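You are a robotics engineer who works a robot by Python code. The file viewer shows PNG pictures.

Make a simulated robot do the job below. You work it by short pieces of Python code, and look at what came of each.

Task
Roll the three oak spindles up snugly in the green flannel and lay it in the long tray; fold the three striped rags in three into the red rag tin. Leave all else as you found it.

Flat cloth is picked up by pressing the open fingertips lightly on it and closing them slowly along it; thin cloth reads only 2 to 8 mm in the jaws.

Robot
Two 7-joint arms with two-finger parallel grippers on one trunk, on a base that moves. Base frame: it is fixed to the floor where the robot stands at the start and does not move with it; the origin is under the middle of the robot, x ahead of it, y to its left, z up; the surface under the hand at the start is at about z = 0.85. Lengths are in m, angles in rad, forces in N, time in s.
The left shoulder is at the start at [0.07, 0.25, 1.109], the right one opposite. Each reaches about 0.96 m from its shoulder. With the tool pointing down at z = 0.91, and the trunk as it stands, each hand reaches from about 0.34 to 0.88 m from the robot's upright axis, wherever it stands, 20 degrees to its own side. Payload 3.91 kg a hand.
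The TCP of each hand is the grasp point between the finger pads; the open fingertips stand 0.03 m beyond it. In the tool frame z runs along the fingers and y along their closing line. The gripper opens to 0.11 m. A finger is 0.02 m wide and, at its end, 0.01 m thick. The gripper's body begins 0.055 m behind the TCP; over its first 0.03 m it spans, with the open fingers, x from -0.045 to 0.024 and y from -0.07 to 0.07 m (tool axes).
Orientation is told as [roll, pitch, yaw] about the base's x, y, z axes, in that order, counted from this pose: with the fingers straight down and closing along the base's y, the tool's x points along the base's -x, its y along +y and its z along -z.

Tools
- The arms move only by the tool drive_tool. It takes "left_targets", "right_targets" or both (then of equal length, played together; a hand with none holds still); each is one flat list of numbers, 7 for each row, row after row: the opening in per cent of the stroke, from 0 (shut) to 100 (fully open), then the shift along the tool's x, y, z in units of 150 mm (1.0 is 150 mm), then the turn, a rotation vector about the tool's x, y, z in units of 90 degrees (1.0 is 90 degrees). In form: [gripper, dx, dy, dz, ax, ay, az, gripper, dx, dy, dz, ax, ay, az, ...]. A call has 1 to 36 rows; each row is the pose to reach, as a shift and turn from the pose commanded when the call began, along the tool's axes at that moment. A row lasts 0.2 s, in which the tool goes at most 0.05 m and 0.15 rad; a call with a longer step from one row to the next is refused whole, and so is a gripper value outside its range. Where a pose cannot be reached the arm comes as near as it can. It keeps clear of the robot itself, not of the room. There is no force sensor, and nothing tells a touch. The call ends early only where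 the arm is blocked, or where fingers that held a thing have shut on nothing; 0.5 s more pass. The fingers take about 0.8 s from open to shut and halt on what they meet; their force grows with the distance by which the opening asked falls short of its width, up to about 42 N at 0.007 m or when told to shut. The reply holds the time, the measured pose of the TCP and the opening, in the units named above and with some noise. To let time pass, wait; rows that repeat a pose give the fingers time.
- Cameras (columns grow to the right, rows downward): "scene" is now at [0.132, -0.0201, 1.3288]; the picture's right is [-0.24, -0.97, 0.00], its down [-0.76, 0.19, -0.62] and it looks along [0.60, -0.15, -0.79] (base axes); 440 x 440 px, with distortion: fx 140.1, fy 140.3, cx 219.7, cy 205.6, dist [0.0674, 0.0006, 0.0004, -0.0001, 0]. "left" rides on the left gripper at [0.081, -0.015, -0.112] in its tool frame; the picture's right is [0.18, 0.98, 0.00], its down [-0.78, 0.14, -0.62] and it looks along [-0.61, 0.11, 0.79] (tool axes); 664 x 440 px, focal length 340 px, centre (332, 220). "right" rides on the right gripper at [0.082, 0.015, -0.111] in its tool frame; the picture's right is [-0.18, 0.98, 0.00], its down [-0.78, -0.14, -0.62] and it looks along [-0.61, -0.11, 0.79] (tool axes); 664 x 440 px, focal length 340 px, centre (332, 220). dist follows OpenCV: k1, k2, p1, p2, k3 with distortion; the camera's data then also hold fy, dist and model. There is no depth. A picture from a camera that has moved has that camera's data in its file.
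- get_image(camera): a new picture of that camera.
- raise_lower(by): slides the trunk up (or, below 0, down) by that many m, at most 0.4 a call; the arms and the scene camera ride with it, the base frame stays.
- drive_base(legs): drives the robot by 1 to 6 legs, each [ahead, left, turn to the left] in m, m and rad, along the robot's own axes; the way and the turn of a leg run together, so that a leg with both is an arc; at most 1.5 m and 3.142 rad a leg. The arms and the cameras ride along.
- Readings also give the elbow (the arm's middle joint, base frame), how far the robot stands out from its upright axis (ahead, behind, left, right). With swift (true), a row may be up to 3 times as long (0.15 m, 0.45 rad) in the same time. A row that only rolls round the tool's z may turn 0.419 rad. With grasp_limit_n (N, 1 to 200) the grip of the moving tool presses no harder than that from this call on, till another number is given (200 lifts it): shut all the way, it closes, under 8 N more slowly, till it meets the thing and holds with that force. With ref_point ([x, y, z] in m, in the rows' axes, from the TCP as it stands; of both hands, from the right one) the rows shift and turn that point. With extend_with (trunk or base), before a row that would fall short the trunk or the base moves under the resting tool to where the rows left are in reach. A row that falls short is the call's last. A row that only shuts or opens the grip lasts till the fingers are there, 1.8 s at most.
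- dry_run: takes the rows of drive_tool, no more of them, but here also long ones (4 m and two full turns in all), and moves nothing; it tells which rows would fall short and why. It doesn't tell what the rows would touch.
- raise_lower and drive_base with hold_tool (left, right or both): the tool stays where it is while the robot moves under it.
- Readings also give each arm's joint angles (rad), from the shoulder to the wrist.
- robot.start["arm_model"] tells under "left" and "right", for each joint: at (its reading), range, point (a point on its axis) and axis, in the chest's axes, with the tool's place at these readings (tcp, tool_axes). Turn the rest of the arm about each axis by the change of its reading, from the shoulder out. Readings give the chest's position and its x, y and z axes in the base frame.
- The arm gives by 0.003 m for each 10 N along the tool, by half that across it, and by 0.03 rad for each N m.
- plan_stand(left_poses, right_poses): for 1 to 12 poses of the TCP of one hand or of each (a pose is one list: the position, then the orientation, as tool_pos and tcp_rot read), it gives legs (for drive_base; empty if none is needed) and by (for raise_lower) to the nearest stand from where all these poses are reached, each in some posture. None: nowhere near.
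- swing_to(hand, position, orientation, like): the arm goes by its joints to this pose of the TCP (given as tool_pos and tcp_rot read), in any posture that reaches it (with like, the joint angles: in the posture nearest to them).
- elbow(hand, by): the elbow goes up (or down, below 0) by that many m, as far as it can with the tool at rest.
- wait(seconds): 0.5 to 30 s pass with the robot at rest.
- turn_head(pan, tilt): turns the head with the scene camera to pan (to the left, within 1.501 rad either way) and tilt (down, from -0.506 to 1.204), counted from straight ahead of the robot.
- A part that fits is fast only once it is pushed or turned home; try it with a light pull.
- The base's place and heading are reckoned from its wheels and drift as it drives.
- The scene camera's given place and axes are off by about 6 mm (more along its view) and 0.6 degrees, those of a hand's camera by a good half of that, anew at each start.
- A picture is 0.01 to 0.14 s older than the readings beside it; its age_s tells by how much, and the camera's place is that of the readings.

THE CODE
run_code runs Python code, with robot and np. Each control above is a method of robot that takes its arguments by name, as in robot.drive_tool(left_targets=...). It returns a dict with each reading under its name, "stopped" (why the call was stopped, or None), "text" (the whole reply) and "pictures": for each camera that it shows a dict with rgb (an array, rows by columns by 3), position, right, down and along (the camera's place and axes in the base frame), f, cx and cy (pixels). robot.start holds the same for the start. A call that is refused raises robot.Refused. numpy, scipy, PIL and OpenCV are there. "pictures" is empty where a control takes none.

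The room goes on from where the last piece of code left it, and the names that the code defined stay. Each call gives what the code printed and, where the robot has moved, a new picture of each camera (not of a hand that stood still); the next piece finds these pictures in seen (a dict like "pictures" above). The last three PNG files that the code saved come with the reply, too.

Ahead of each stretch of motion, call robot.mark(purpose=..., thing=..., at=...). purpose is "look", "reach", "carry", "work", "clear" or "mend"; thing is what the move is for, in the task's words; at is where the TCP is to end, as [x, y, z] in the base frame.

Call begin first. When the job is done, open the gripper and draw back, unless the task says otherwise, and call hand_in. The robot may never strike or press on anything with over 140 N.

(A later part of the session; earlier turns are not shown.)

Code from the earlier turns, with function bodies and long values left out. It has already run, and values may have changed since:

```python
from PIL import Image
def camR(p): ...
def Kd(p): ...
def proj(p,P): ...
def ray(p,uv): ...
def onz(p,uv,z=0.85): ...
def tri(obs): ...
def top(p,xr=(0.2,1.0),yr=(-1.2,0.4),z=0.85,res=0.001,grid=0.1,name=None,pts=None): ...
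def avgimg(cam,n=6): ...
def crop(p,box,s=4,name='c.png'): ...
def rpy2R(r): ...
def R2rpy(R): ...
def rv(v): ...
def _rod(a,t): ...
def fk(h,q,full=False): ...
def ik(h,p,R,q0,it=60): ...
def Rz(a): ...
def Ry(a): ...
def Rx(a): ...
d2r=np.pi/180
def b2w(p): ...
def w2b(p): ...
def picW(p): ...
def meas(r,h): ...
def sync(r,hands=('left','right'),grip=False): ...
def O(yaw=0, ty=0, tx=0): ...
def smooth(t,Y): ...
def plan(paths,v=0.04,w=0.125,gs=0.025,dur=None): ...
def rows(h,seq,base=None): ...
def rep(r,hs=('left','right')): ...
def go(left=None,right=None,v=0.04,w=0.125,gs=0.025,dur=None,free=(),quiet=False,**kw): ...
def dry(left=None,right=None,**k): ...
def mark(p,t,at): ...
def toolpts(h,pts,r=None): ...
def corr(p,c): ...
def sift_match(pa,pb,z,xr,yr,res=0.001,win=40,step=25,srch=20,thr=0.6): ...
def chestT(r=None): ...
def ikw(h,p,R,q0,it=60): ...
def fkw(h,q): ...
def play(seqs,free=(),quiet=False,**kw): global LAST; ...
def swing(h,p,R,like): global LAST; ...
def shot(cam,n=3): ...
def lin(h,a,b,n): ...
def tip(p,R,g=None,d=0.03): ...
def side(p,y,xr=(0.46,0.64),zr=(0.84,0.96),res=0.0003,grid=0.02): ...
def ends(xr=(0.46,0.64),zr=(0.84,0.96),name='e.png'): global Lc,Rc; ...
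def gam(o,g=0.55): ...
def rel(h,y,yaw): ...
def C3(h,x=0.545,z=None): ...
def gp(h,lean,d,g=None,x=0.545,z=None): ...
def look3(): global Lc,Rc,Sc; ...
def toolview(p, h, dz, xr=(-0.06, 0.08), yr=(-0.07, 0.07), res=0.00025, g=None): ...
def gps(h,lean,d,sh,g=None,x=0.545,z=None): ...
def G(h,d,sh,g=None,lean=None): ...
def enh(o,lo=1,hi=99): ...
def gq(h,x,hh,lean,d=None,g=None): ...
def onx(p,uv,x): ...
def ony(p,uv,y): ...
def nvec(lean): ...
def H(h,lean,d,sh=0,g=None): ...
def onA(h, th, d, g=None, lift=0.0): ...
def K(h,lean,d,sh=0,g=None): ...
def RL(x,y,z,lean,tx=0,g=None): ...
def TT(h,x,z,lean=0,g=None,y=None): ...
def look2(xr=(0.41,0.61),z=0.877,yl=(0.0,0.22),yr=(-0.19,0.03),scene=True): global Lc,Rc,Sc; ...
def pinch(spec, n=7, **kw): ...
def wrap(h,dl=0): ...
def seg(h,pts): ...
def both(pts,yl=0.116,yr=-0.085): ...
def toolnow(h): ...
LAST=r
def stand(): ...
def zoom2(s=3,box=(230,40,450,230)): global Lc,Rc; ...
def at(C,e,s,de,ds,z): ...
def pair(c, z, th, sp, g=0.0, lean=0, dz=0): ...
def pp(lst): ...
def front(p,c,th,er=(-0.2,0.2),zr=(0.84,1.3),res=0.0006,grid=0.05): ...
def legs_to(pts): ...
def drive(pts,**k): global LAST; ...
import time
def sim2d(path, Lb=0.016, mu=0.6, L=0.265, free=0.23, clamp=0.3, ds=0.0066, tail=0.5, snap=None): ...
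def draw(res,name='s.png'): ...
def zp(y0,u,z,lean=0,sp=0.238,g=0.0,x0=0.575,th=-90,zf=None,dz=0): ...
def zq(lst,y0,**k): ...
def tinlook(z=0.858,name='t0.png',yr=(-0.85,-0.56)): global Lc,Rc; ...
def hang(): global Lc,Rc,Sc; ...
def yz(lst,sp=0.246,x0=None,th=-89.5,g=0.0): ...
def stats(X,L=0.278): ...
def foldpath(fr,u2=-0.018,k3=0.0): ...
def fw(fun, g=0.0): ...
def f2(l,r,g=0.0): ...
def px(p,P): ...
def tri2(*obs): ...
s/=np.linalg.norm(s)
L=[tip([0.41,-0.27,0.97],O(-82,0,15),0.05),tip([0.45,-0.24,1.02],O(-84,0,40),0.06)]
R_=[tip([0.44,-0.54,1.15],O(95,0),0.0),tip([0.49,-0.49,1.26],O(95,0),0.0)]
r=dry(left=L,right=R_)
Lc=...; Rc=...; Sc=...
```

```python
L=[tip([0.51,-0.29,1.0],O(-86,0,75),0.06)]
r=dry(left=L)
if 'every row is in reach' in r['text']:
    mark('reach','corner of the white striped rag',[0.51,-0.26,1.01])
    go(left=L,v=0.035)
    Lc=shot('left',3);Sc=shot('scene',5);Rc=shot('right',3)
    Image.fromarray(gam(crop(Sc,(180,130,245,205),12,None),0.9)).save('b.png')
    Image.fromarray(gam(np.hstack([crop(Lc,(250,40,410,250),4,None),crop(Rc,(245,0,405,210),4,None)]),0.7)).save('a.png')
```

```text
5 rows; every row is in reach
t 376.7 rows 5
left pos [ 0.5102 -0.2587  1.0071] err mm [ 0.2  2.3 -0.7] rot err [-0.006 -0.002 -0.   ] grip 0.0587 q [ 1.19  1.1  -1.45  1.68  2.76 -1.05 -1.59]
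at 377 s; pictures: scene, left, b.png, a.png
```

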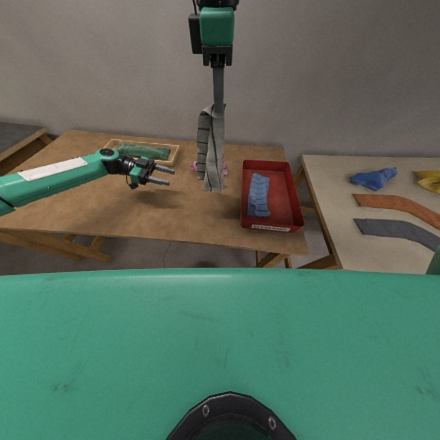

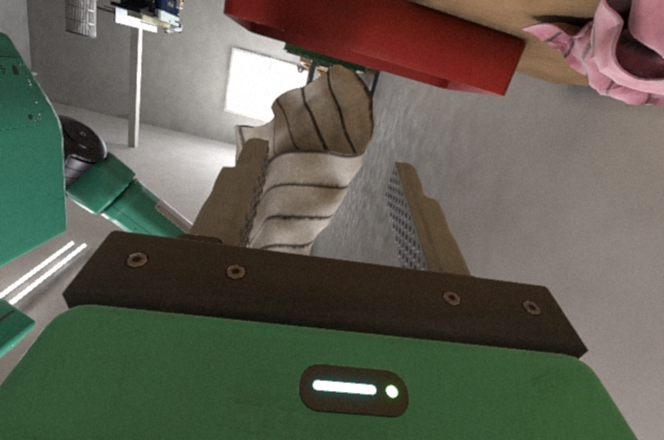

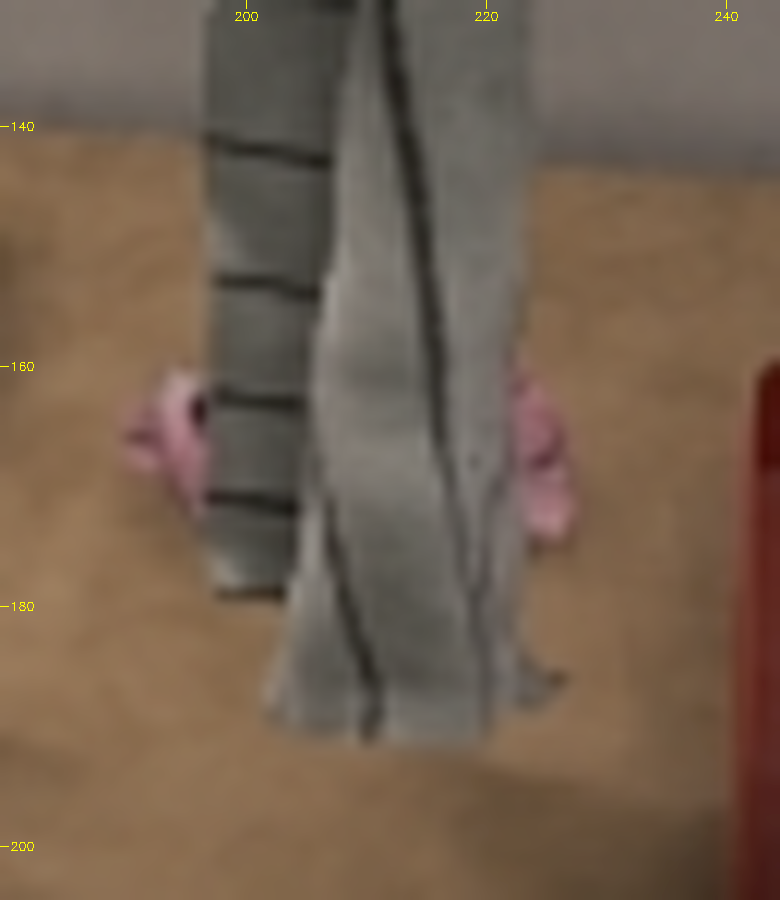

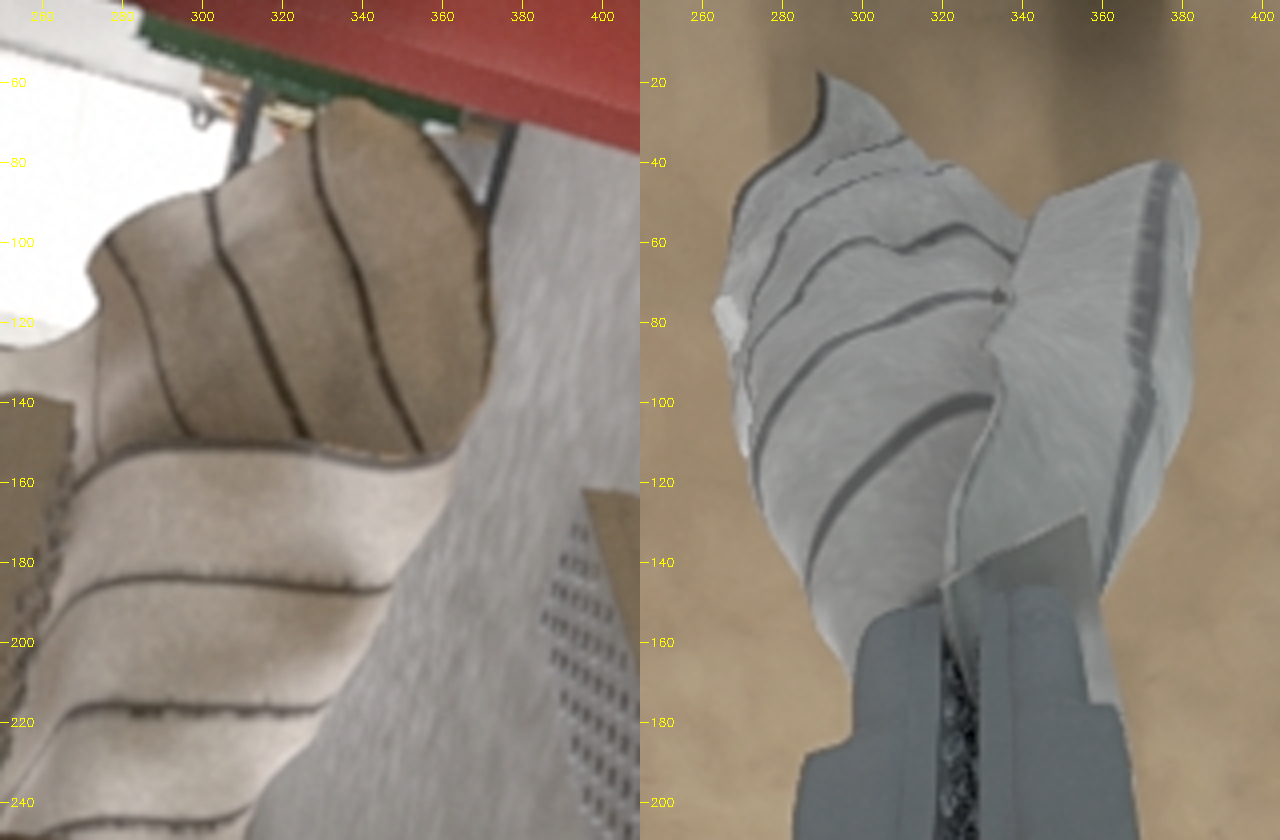

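```python
def HL(az,tilt): return Rz((az+90)*d2r)@O(-90,0,tilt)   # left hand pointing along azimuth az, camera below
def HR(az,tilt): return Rz((az+90)*d2r)@O(90,0,tilt)    # right hand pointing along az, camera on top
print(HR(0,70)[:,2],HR(0,70)[:,0])
L=[tip([0.49,-0.31,1.0],HL(-65,78),0.06),tip([0.47,-0.35,1.0],HL(-40,80),0.06)]
R_=[tip([0.56,-0.48,1.27],HR(-40,25),0.0),tip([0.64,-0.47,1.28],HR(-10,70),0.0)]
r=dry(left=L,right=R_)
def qpath(h,wps,**k):
    s=plan({h:wps},**k)[h];q=np.array(LAST[h+'_joint angles'])
    for p,R,g in s:
        o=ikw(h,p,R,q);q=o[0] if isinstance(o,tuple) else o
    return o
print(qpath('left',L),qpath('right',R_))
```

```text
[ 0.9397 -0.     -0.342 ] [ 0.342  -0.      0.9397]
16 rows; every row is in reach
(array([-0.0596,  0.6166, -0.1669,  2.3594,  0.9869, -0.6901, -0.2711]), np.float64(2.5744151905330867e-05), np.float64(4.391912829914654e-05), np.float64(0.1538757573101459)) (array([ 2.1863,  0.1637, -1.8449,  1.7677,  0.9577, -1.628 , -1.2885]), np.float64(1.0106596953275499e-05), np.float64(6.936526481316856e-05), np.float64(0.379142050070679))
at 377 s; pictures: scene
```

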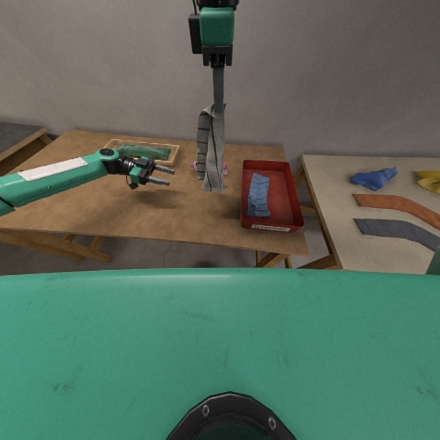

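```python
mark('work','white striped rag',[0.61,-0.465,1.29])
go(right=R_,v=0.035)
time.sleep(2.5)
Lc=shot('left',2);Sc=shot('scene',4);Rc=shot('right',1)
Image.fromarray(gam(crop(Sc,(165,70,265,210),7,None),0.9)).save('b.png')
Image.fromarray(gam(crop(Lc,(280,60,560,270),4,None),0.8)).save('a.png')
```

```text
t 380.3 rows 16
right pos [ 0.6111 -0.463   1.2909] err mm [-1.1  2.1  0.6] rot err [-0.002 -0.005  0.001] grip 0.0027 q [ 2.35  0.1  -2.01  1.77  1.09 -1.49 -1.19]
at 383 s; pictures: scene, right, b.png, a.png
```

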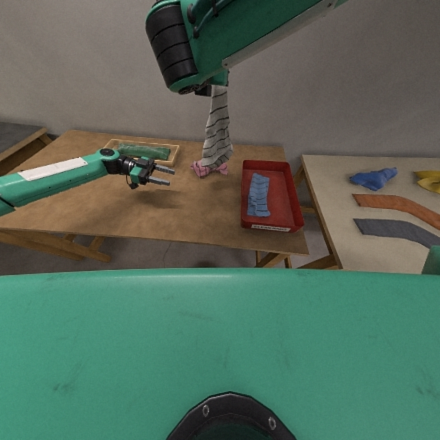

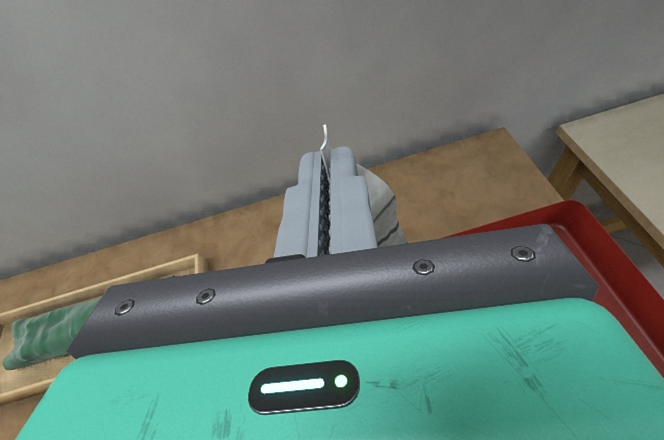

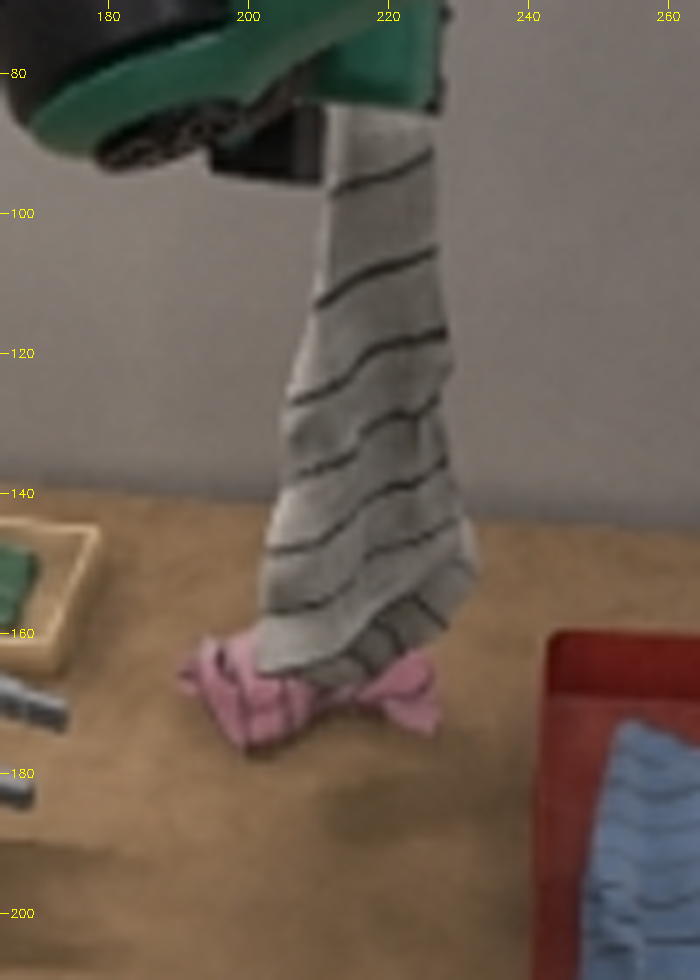

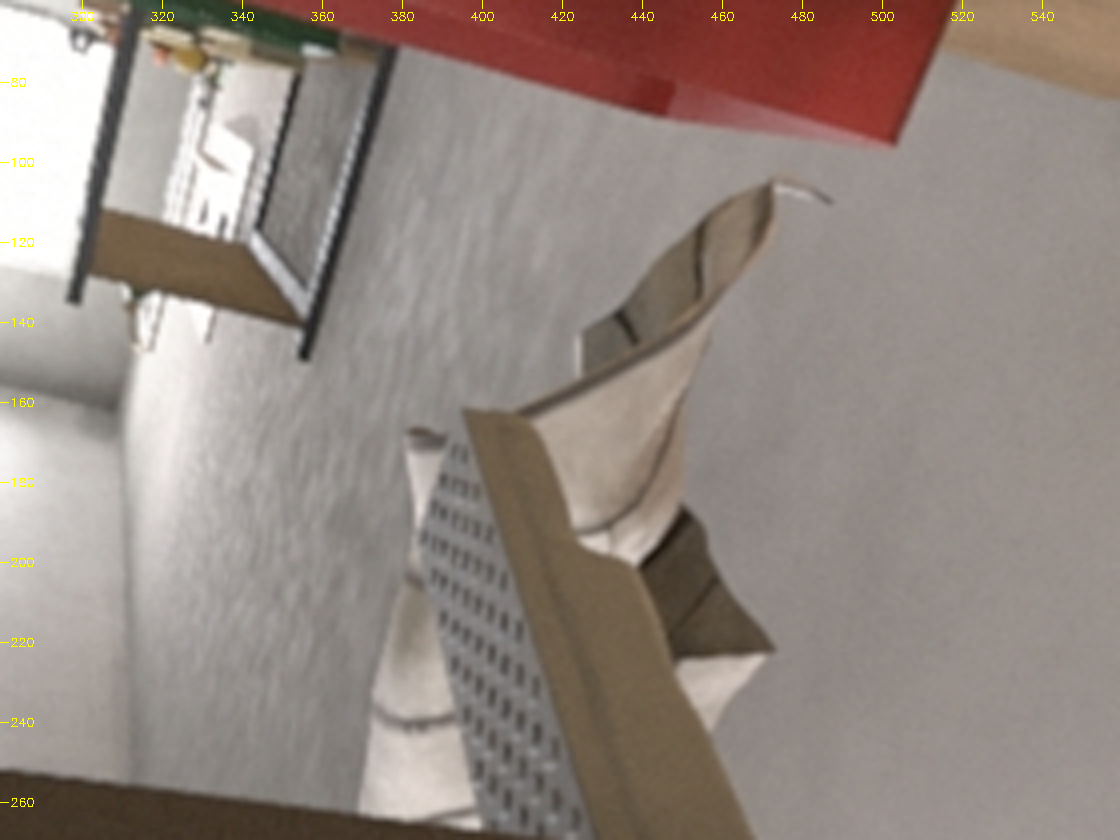

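```python
L=[tip([0.46,-0.20,1.02],HL(-75,50),0.05),tip([0.42,-0.17,1.03],HL(-55,25),0.046),tip([0.40,-0.21,1.02],HL(-40,5),0.046),tip([0.39,-0.28,1.01],HL(-25,0),0.046),tip([0.39,-0.36,1.0],HL(-10,0),0.046)]
R_=[tip([0.56,-0.38,1.25],HR(-5,65),0.0),tip([0.49,-0.35,1.17],HR(0,60),0.0),tip([0.49,-0.42,1.09],HR(0,55),0.0),tip([0.56,-0.45,1.03],HR(0,40),0.0),tip([0.64,-0.46,0.965],HR(0,18),0.0)]
print(np.round(HL(0,0)-O(0),3).any(),np.round(HR(0,0)-O(180),3).any())
r=dry(left=L,right=R_,v=0.03)
if 'every row is in reach' in r['text']:
    mark('work','white striped rag',[0.63,-0.46,0.995])
    go(left=L,right=R_,v=0.03)
    Lc=shot('left',3);Sc=shot('scene',5);Rc=shot('right',1)
    Image.fromarray(gam(top(Sc,xr=(0.30,0.75),yr=(-0.62,-0.17),z=0.86,res=0.0005,grid=0.05),0.9)).save('t1.png')
    Image.fromarray(gam(top(Lc,xr=(0.32,0.62),yr=(-0.58,-0.28),z=0.857,res=0.00035,grid=0.02),0.8)).save('t0.png')
```

```text
False False
19 rows; every row is in reach
t 387.3 rows 19
left pos [ 0.3896 -0.3586  1.0296] err mm [-0.4  1.4 -0.4] rot err [0.003 0.001 0.002] grip 0.0456 q [ 1.56  0.76 -1.51  2.27  1.59 -1.62  1.23]
right pos [ 0.63   -0.4592  0.9943] err mm [-0.8  0.8  0.8] rot err [0.005 0.001 0.003] grip 0.0027 q [ 1.85  0.16 -2.02  1.52  1.55 -1.13 -1.67]
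at 387 s; pictures: scene, right, left, t1.png, t0.png
```

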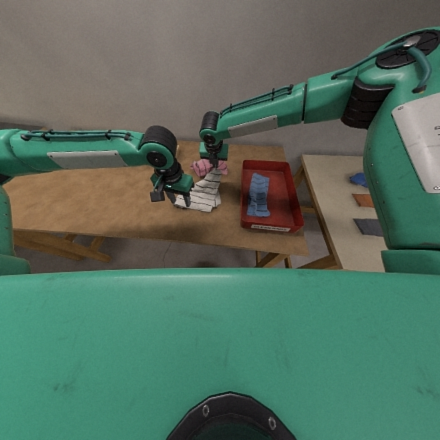

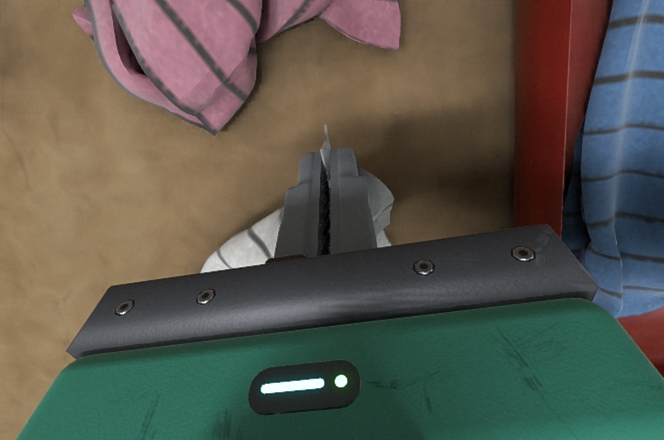

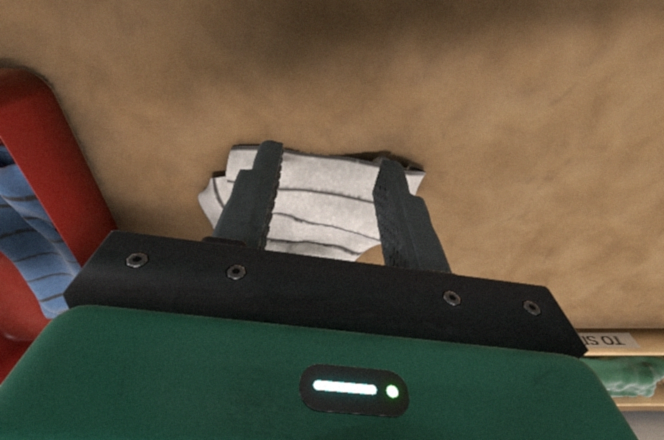

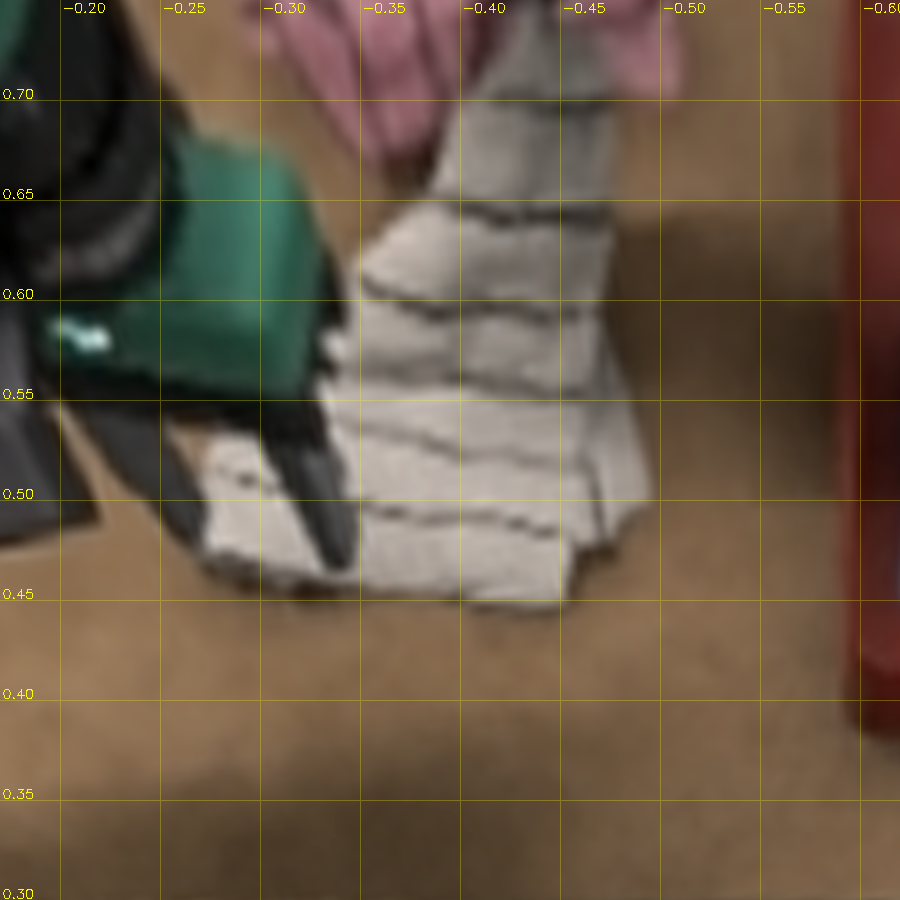

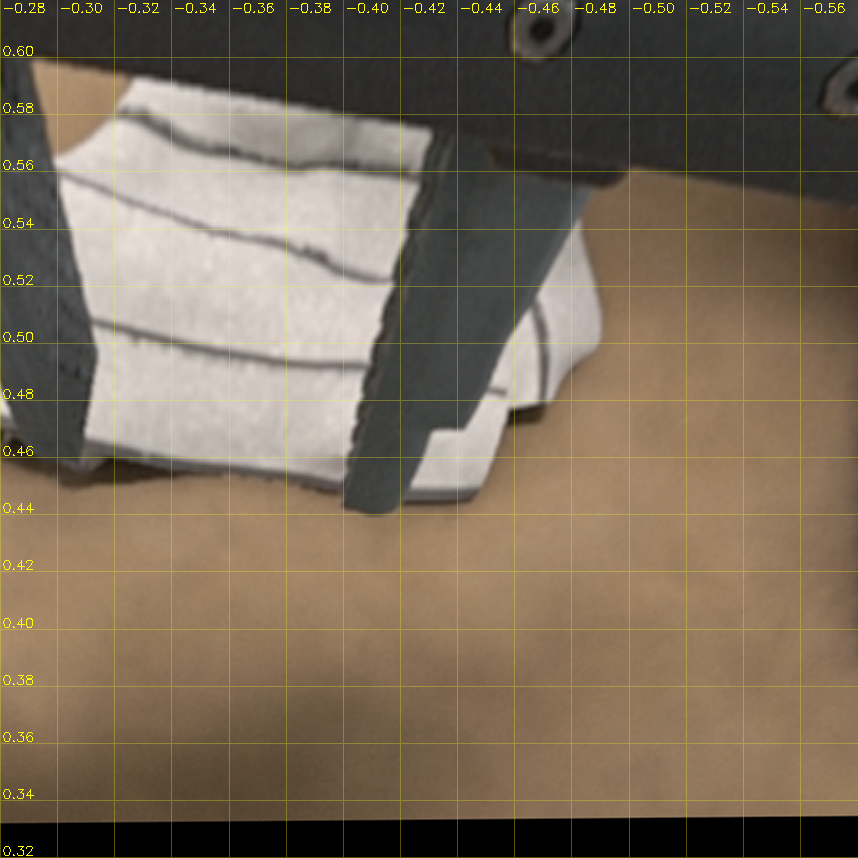

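```python
mark('reach','corner of the white striped rag',[0.457,-0.418,0.883])
go(left=[tip([0.435,-0.405,0.94],O(-6,0),0.046),tip([0.455,-0.418,0.885],O(-5,0),0.046)],v=[0.035,0.025])
Lc=shot('left',3)
Image.fromarray(gam(top(Lc,xr=(0.40,0.56),yr=(-0.51,-0.33),z=0.856,res=0.0002,grid=0.02),0.9)).save('t0.png')
```

```text
t 388.9 rows 5
left pos [ 0.4552 -0.4169  0.9142] err mm [ 0.2  1.1 -0.8] rot err [-0.002  0.002  0.   ] grip 0.0456 q [ 1.39  0.55 -1.64  1.99  1.36 -1.48  1.26]
at 389 s; pictures: scene, left, t0.png
```

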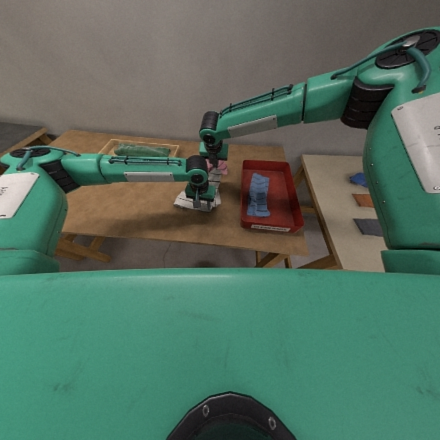

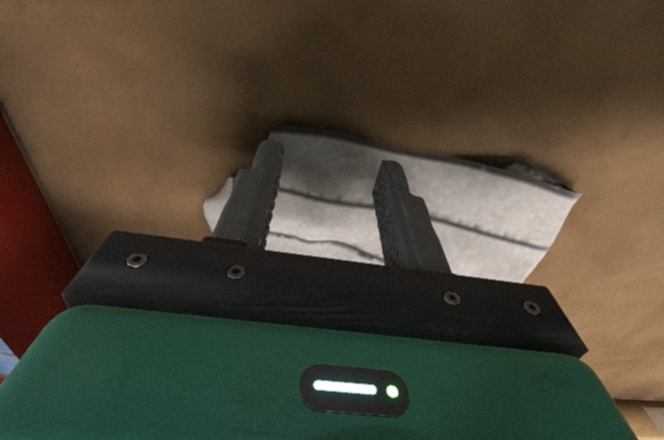

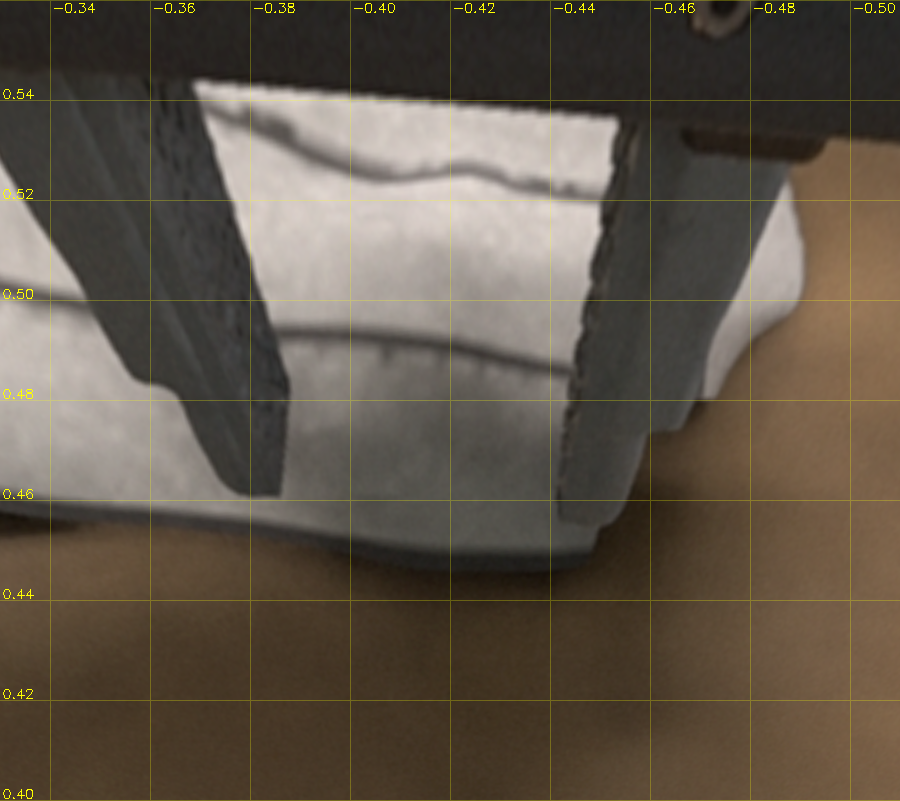

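```python
OL=O(-5,0)
go(left=[tip([0.459,-0.4225,0.868],OL,0.044),tip([0.459,-0.4225,0.8517],OL,0.044)],v=0.012)
Lp=shot('left',1)
mark('work','corner of the white striped rag',[0.459,-0.4225,0.883])
pinch({'left':[0,0,0]},9)
Lc=shot('left',2)
Image.fromarray(gam(np.hstack([crop(Lp,(230,60,450,250),3,None),crop(Lc,(230,60,450,250),3,None)]),0.7)).save('a.png')
```

```text
t 390.0 rows 3
left pos [ 0.4588 -0.4214  0.8846] err mm [-0.2  1.1  2.9] rot err [-0.002  0.     0.   ] grip 0.0428 q [ 1.34  0.53 -1.66  1.95  1.3  -1.45  1.25]
t 393.2 rows 10
left pos [ 0.4591 -0.4212  0.8846] err mm [0.1 1.3 2.9] rot err [-0.003 -0.009 -0.004] grip 0.0025 q [ 1.34  0.53 -1.66  1.96  1.3  -1.45  1.25]
at 393 s; pictures: scene, left, a.png
```

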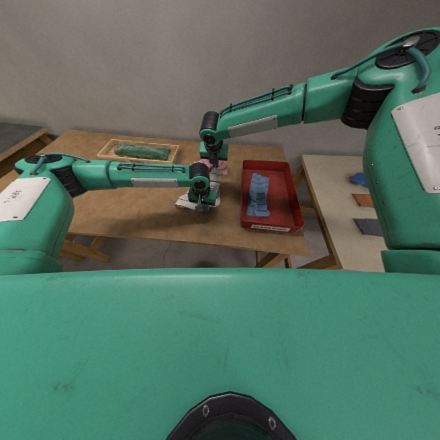

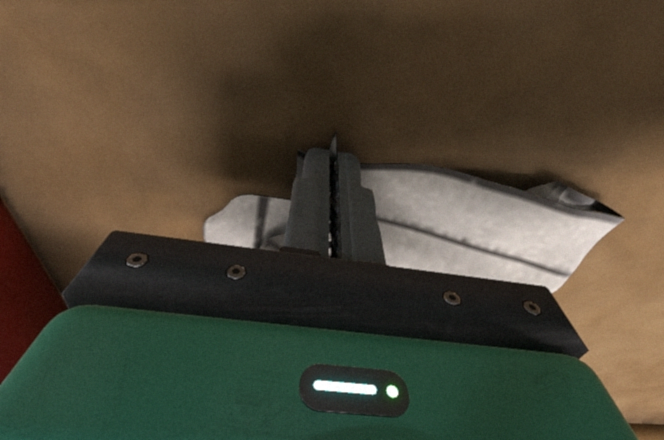

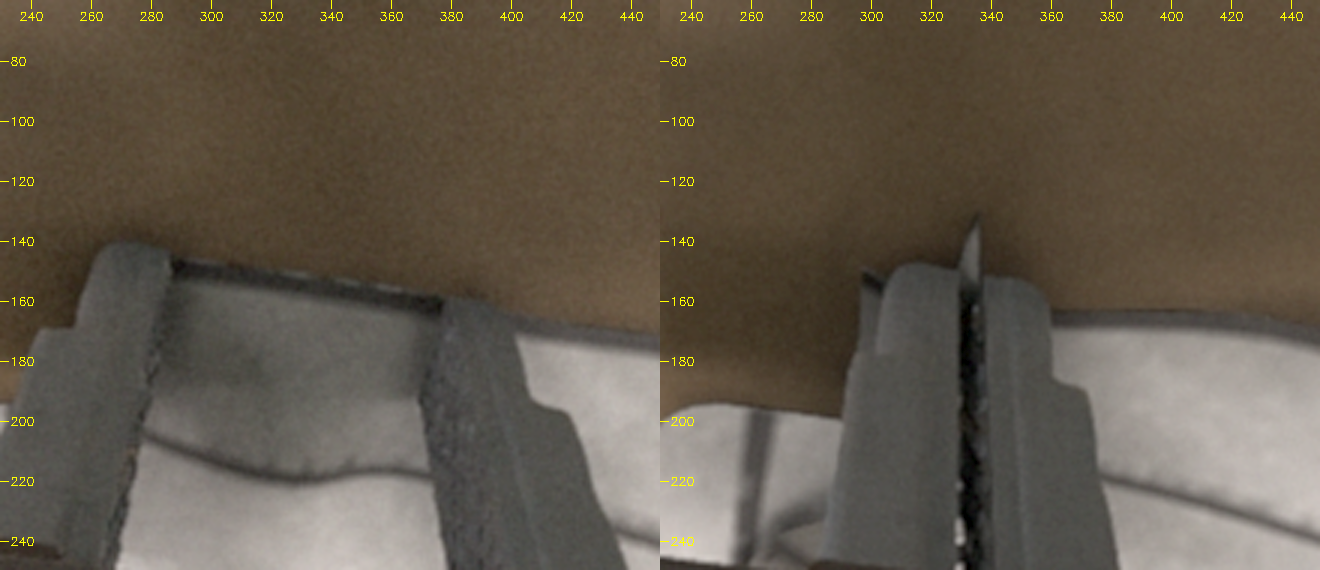

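```python
def yz2(lst,sp=0.246,x0=0.575,th=90,g=0.0): return pp([pair((x0,y),z,th,sp,g,-l) for y,z,l in lst])
W1=[(tip([0.458,-0.425,0.96],O(-3,0),0.0),tip([0.67,-0.45,1.0],HR(0,8),0.0)),pair((0.575,-0.45),1.07,90,0.238),pair((0.575,-0.48),1.135,90,0.24)]
P=[(-0.548,1.11,0),(-0.60,1.095,3),(-0.68,1.05,8),(-0.735,1.0,10),(-0.805,0.95,10),(-0.72,1.0,0),(-0.62,0.93,0),(-0.68,0.875,0)]
Z=yz2(P);r=dry(left=pp(W1)['left']+Z['left'],right=pp(W1)['right']+Z['right'],v=0.035)
mark('work','white striped rag',[0.455,-0.48,1.165])
go(**pp(W1),v=0.03)
time.sleep(2)
Lc=shot('left',2);Rc=shot('right',2);Sc=shot('scene',3)
Image.fromarray(gam(np.hstack([crop(Lc,(250,20,410,260),4,None),crop(Rc,(250,20,410,260),4,None)]),0.7)).save('a.png')
```

```text
29 rows; left hand would fall short: row 19, 20, 21 (row 19: joint 2 at its end (1 is at the shoulder); short by 0.035 m and 0.0 rad; another posture of the arm reaches the last pose; with extend_with the robot looks for a place from which the rows are in reach)
t 395.8 rows 10
left pos [ 0.4548 -0.4788  1.1674] err mm [-0.2  1.2  1.4] rot err [-0.004 -0.003 -0.001] grip 0.0025 q [ 1.76  0.38 -1.38  1.89  1.82 -1.76  1.44]
right pos [ 0.6933 -0.4788  1.1666] err mm [-1.7  1.2  1.6] rot err [-0.002 -0.002 -0.001] grip 0.0027 q [ 1.93  0.1  -1.82  0.99  1.98 -1.59 -2.19]
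at 398 s; pictures: scene, right, left, a.png
```

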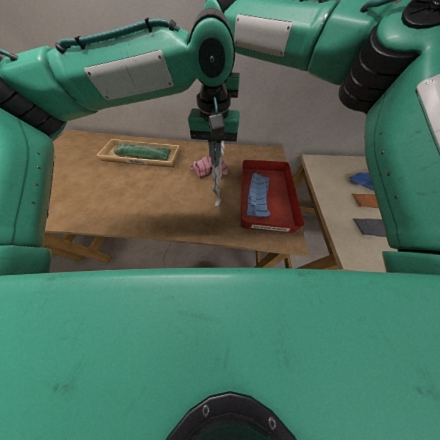

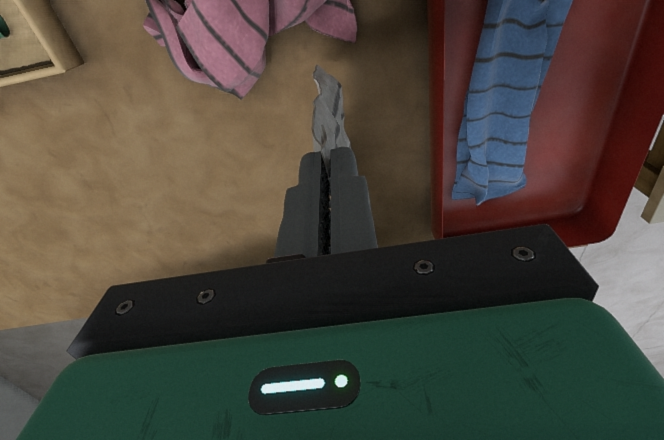

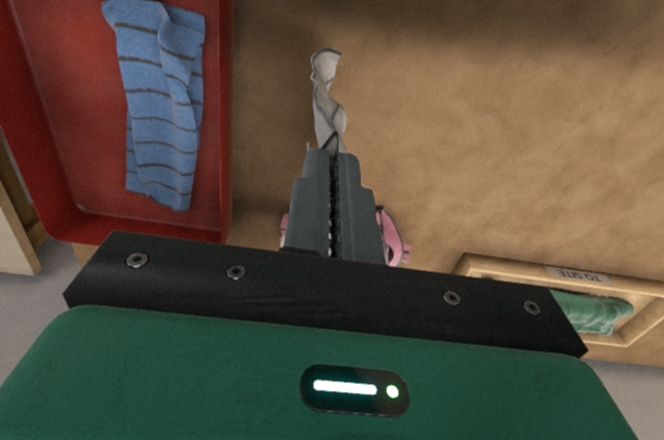

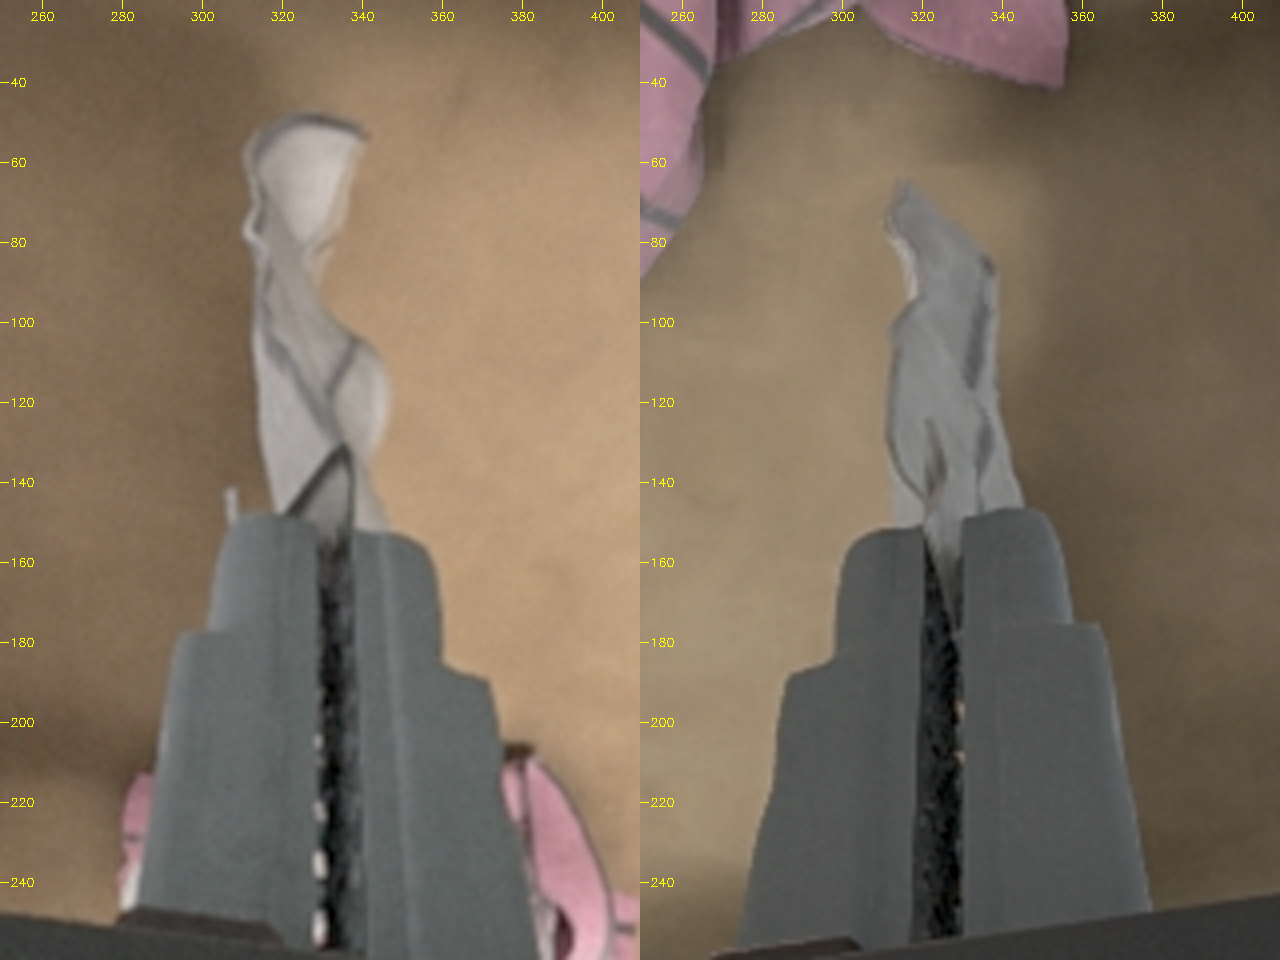

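```python
Lh,Rh=Lc,Rc
mark('carry','white striped rag',[0.455,-0.545,1.165])
drive([(-0.0135,-0.543,-2.0)])
P=[(-0.545,1.105,0),(-0.60,1.09,2),(-0.68,1.05,6),(-0.735,1.0,8)]
P2=[(-0.775,0.975,8),(-0.805,0.957,8)]
r=dry(**yz2(P+P2,sp=0.243),v=0.02)
if 'every row is in reach' in r['text']:
    mark('work','white striped rag',[0.453,-0.74,1.03])
    go(**yz2(P,sp=0.243),v=0.02)
    def tinlook2(z=0.858,name='t0.png',yr=(-0.85,-0.56),g=0.7):
        global Lc,Rc
        Lc=shot('left',2);Rc=shot('right',2)
        a=top(Rc,xr=(0.50,0.78),yr=yr,z=z,res=0.00045,grid=0.02);b=top(Lc,xr=(0.37,0.65),yr=yr,z=z,res=0.00045,grid=0.02)
        Image.fromarray(gam(np.hstack([a,b]),g)).save(name)
    tinlook2(z=0.92,yr=(-0.81,-0.52))
```

```text
None t 399.6 (array([-0.0159, -0.544 ]), -0.035) [ 0.4596 -0.5416  1.1673] [ 0.6959 -0.5739  1.167 ] 0.0025 0.0027
18 rows; every row is in reach
t 403.0 rows 14
left pos [ 0.4546 -0.7414  1.0314] err mm [ 1.1 -2.2  0.7] rot err [-0.002 -0.007  0.003] grip 0.0024 q [ 1.64 -0.16 -1.61  1.44  1.64 -1.67  1.64]
right pos [ 0.6954 -0.7416  1.0286] err mm [-1.1 -2.4 -1.1] rot err [0.    0.    0.003] grip 0.0027 q [ 1.75  0.51 -1.85  1.27  1.88 -1.35 -2.47]
at 403 s; pictures: scene, right, left, t0.png
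```

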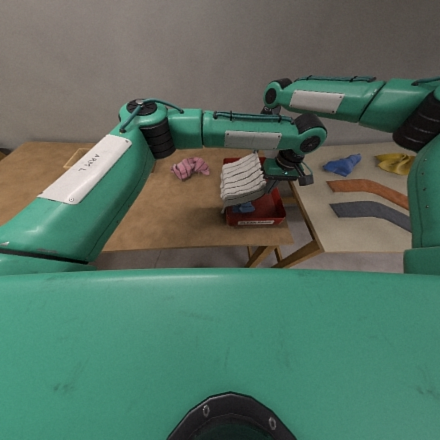

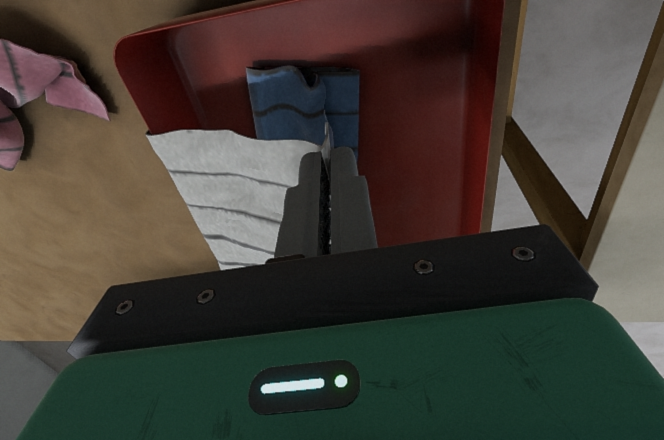

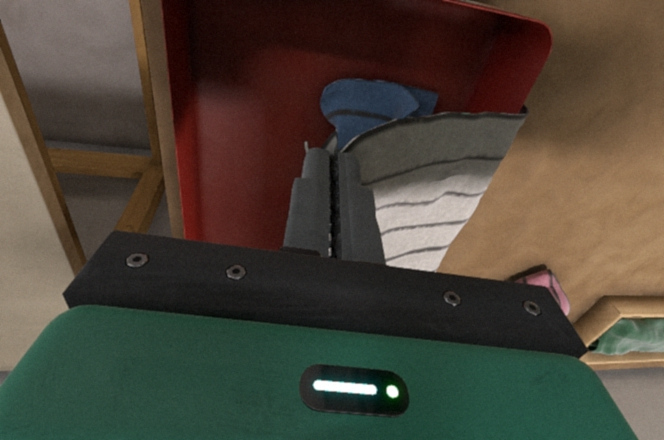

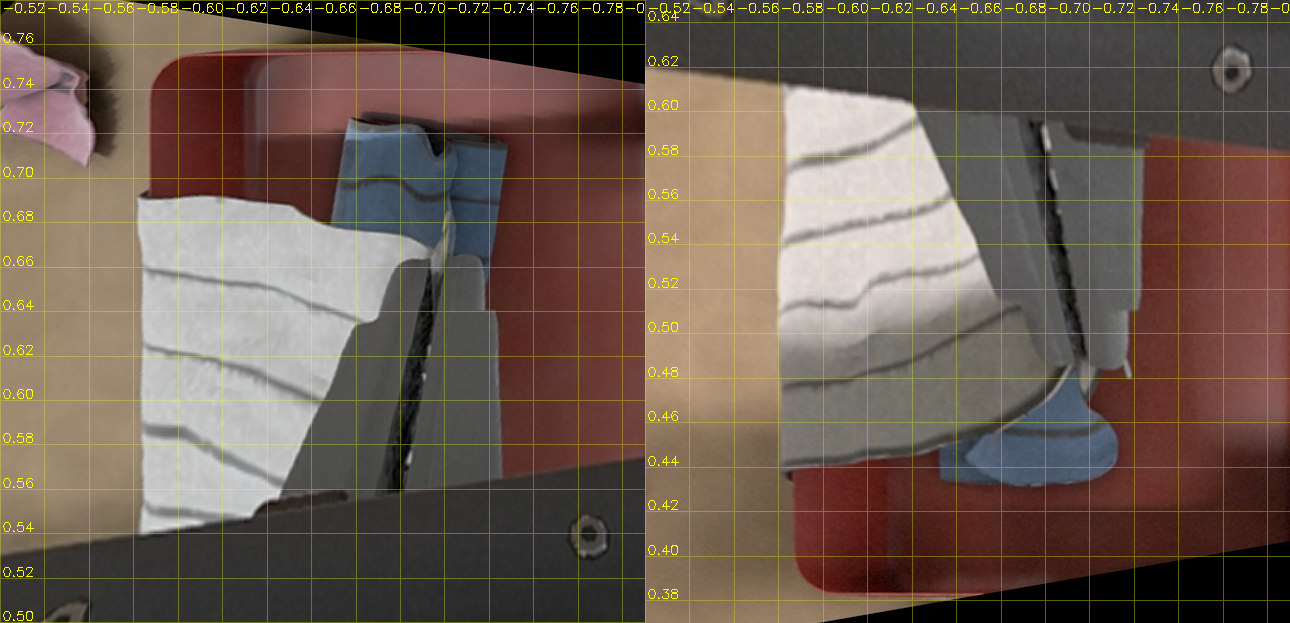

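```python
go(**yz2(P2,sp=0.243,x0=0.583),v=0.012)
tinlook2(z=0.866)
Sc=shot('scene',4);Image.fromarray(gam(crop(Sc,(210,140,300,235),9,None),0.7)).save('b.png')
```

```text
t 405.3 rows 7
left pos [ 0.4629 -0.8116  0.9879] err mm [ 1.4 -2.5  0.2] rot err [-0.001 -0.004  0.003] grip 0.0024 q [ 1.57 -0.35 -1.65  1.16  1.59 -1.63  1.55]
right pos [ 0.7033 -0.8117  0.9855] err mm [-1.2 -2.5 -1.2] rot err [0.002 0.005 0.003] grip 0.0027 q [ 1.68  0.59 -1.86  1.23  1.86 -1.32 -2.6 ]
at 405 s; pictures: scene, right, left, t0.png, b.png
```

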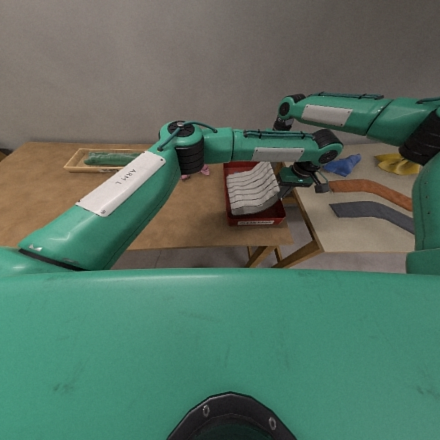

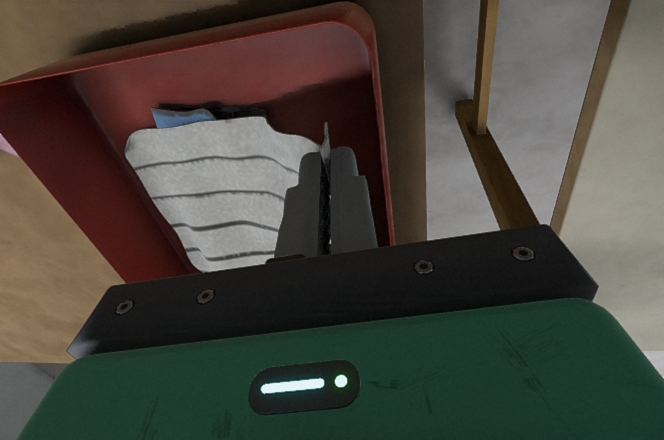

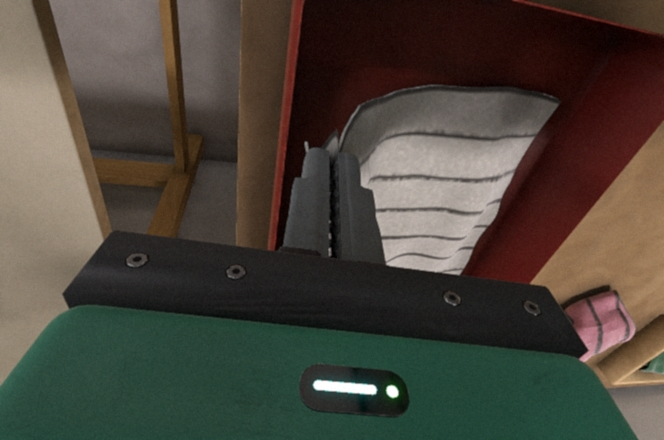

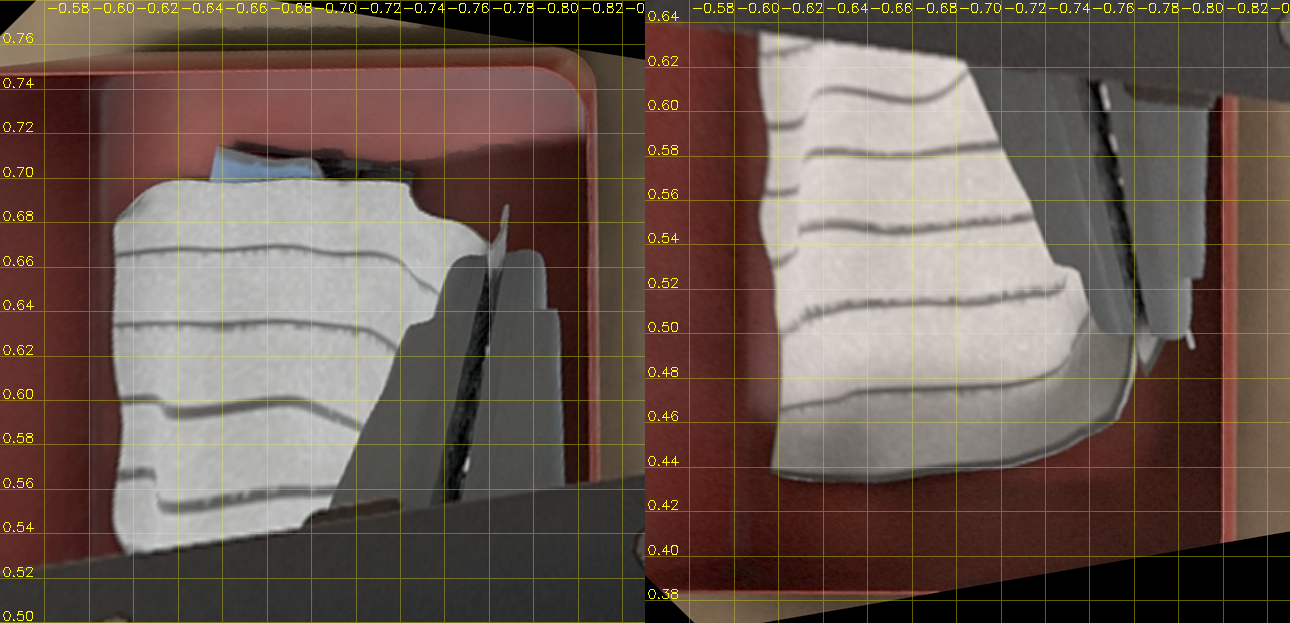

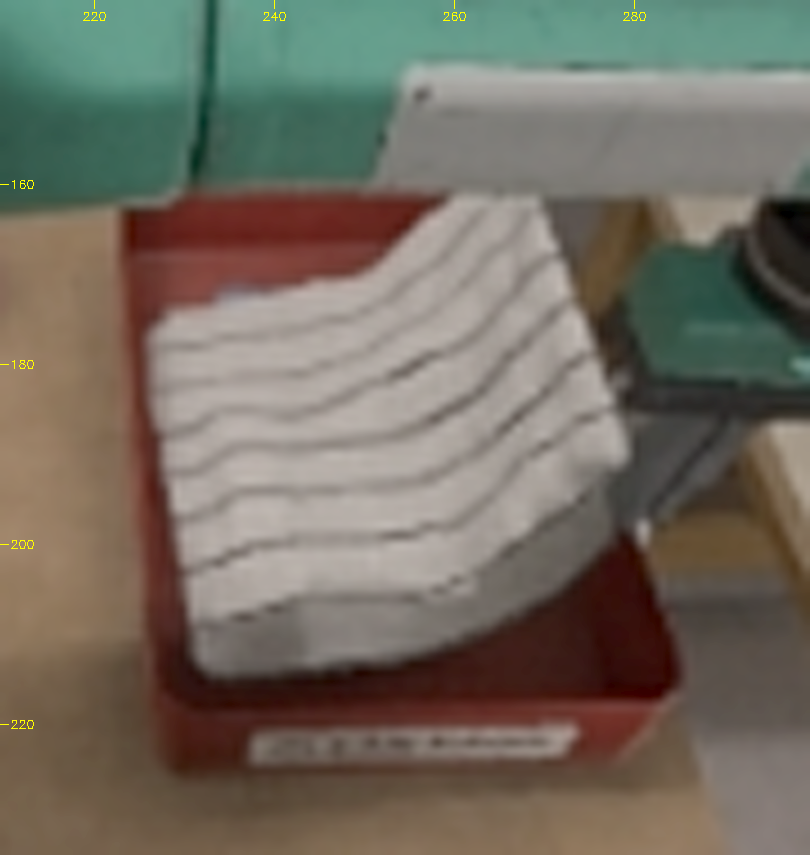

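```python
P3=[(-0.828,0.975,0)]
r=dry(**yz2(P3,sp=0.243,x0=0.586),v=0.012)
if 'every row is in reach' in r['text']:
    go(**yz2(P3,sp=0.243,x0=0.586),v=0.012)
    tinlook2(z=0.864)
    for h,p in (('left',Lc),('right',Rc)): print(h,p['position'])
```

```text
3 rows; every row is in reach
t 406.5 rows 3
left pos [ 0.4661 -0.8303  1.0064] err mm [ 1.6 -2.3  0.4] rot err [ 0.008 -0.005  0.   ] grip 0.0024 q [ 1.58 -0.34 -1.61  1.18  1.59 -1.54  1.54]
right pos [ 0.7066 -0.8308  1.0039] err mm [-0.9 -2.8 -1.1] rot err [0.007 0.002 0.002] grip 0.0027 q [ 1.75  0.57 -1.93  1.22  1.81 -1.38 -2.58]
left [ 0.3851 -0.8445  1.1186]
right [ 0.787  -0.8464  1.1163]
at 407 s; pictures: scene, right, left, t0.png
```

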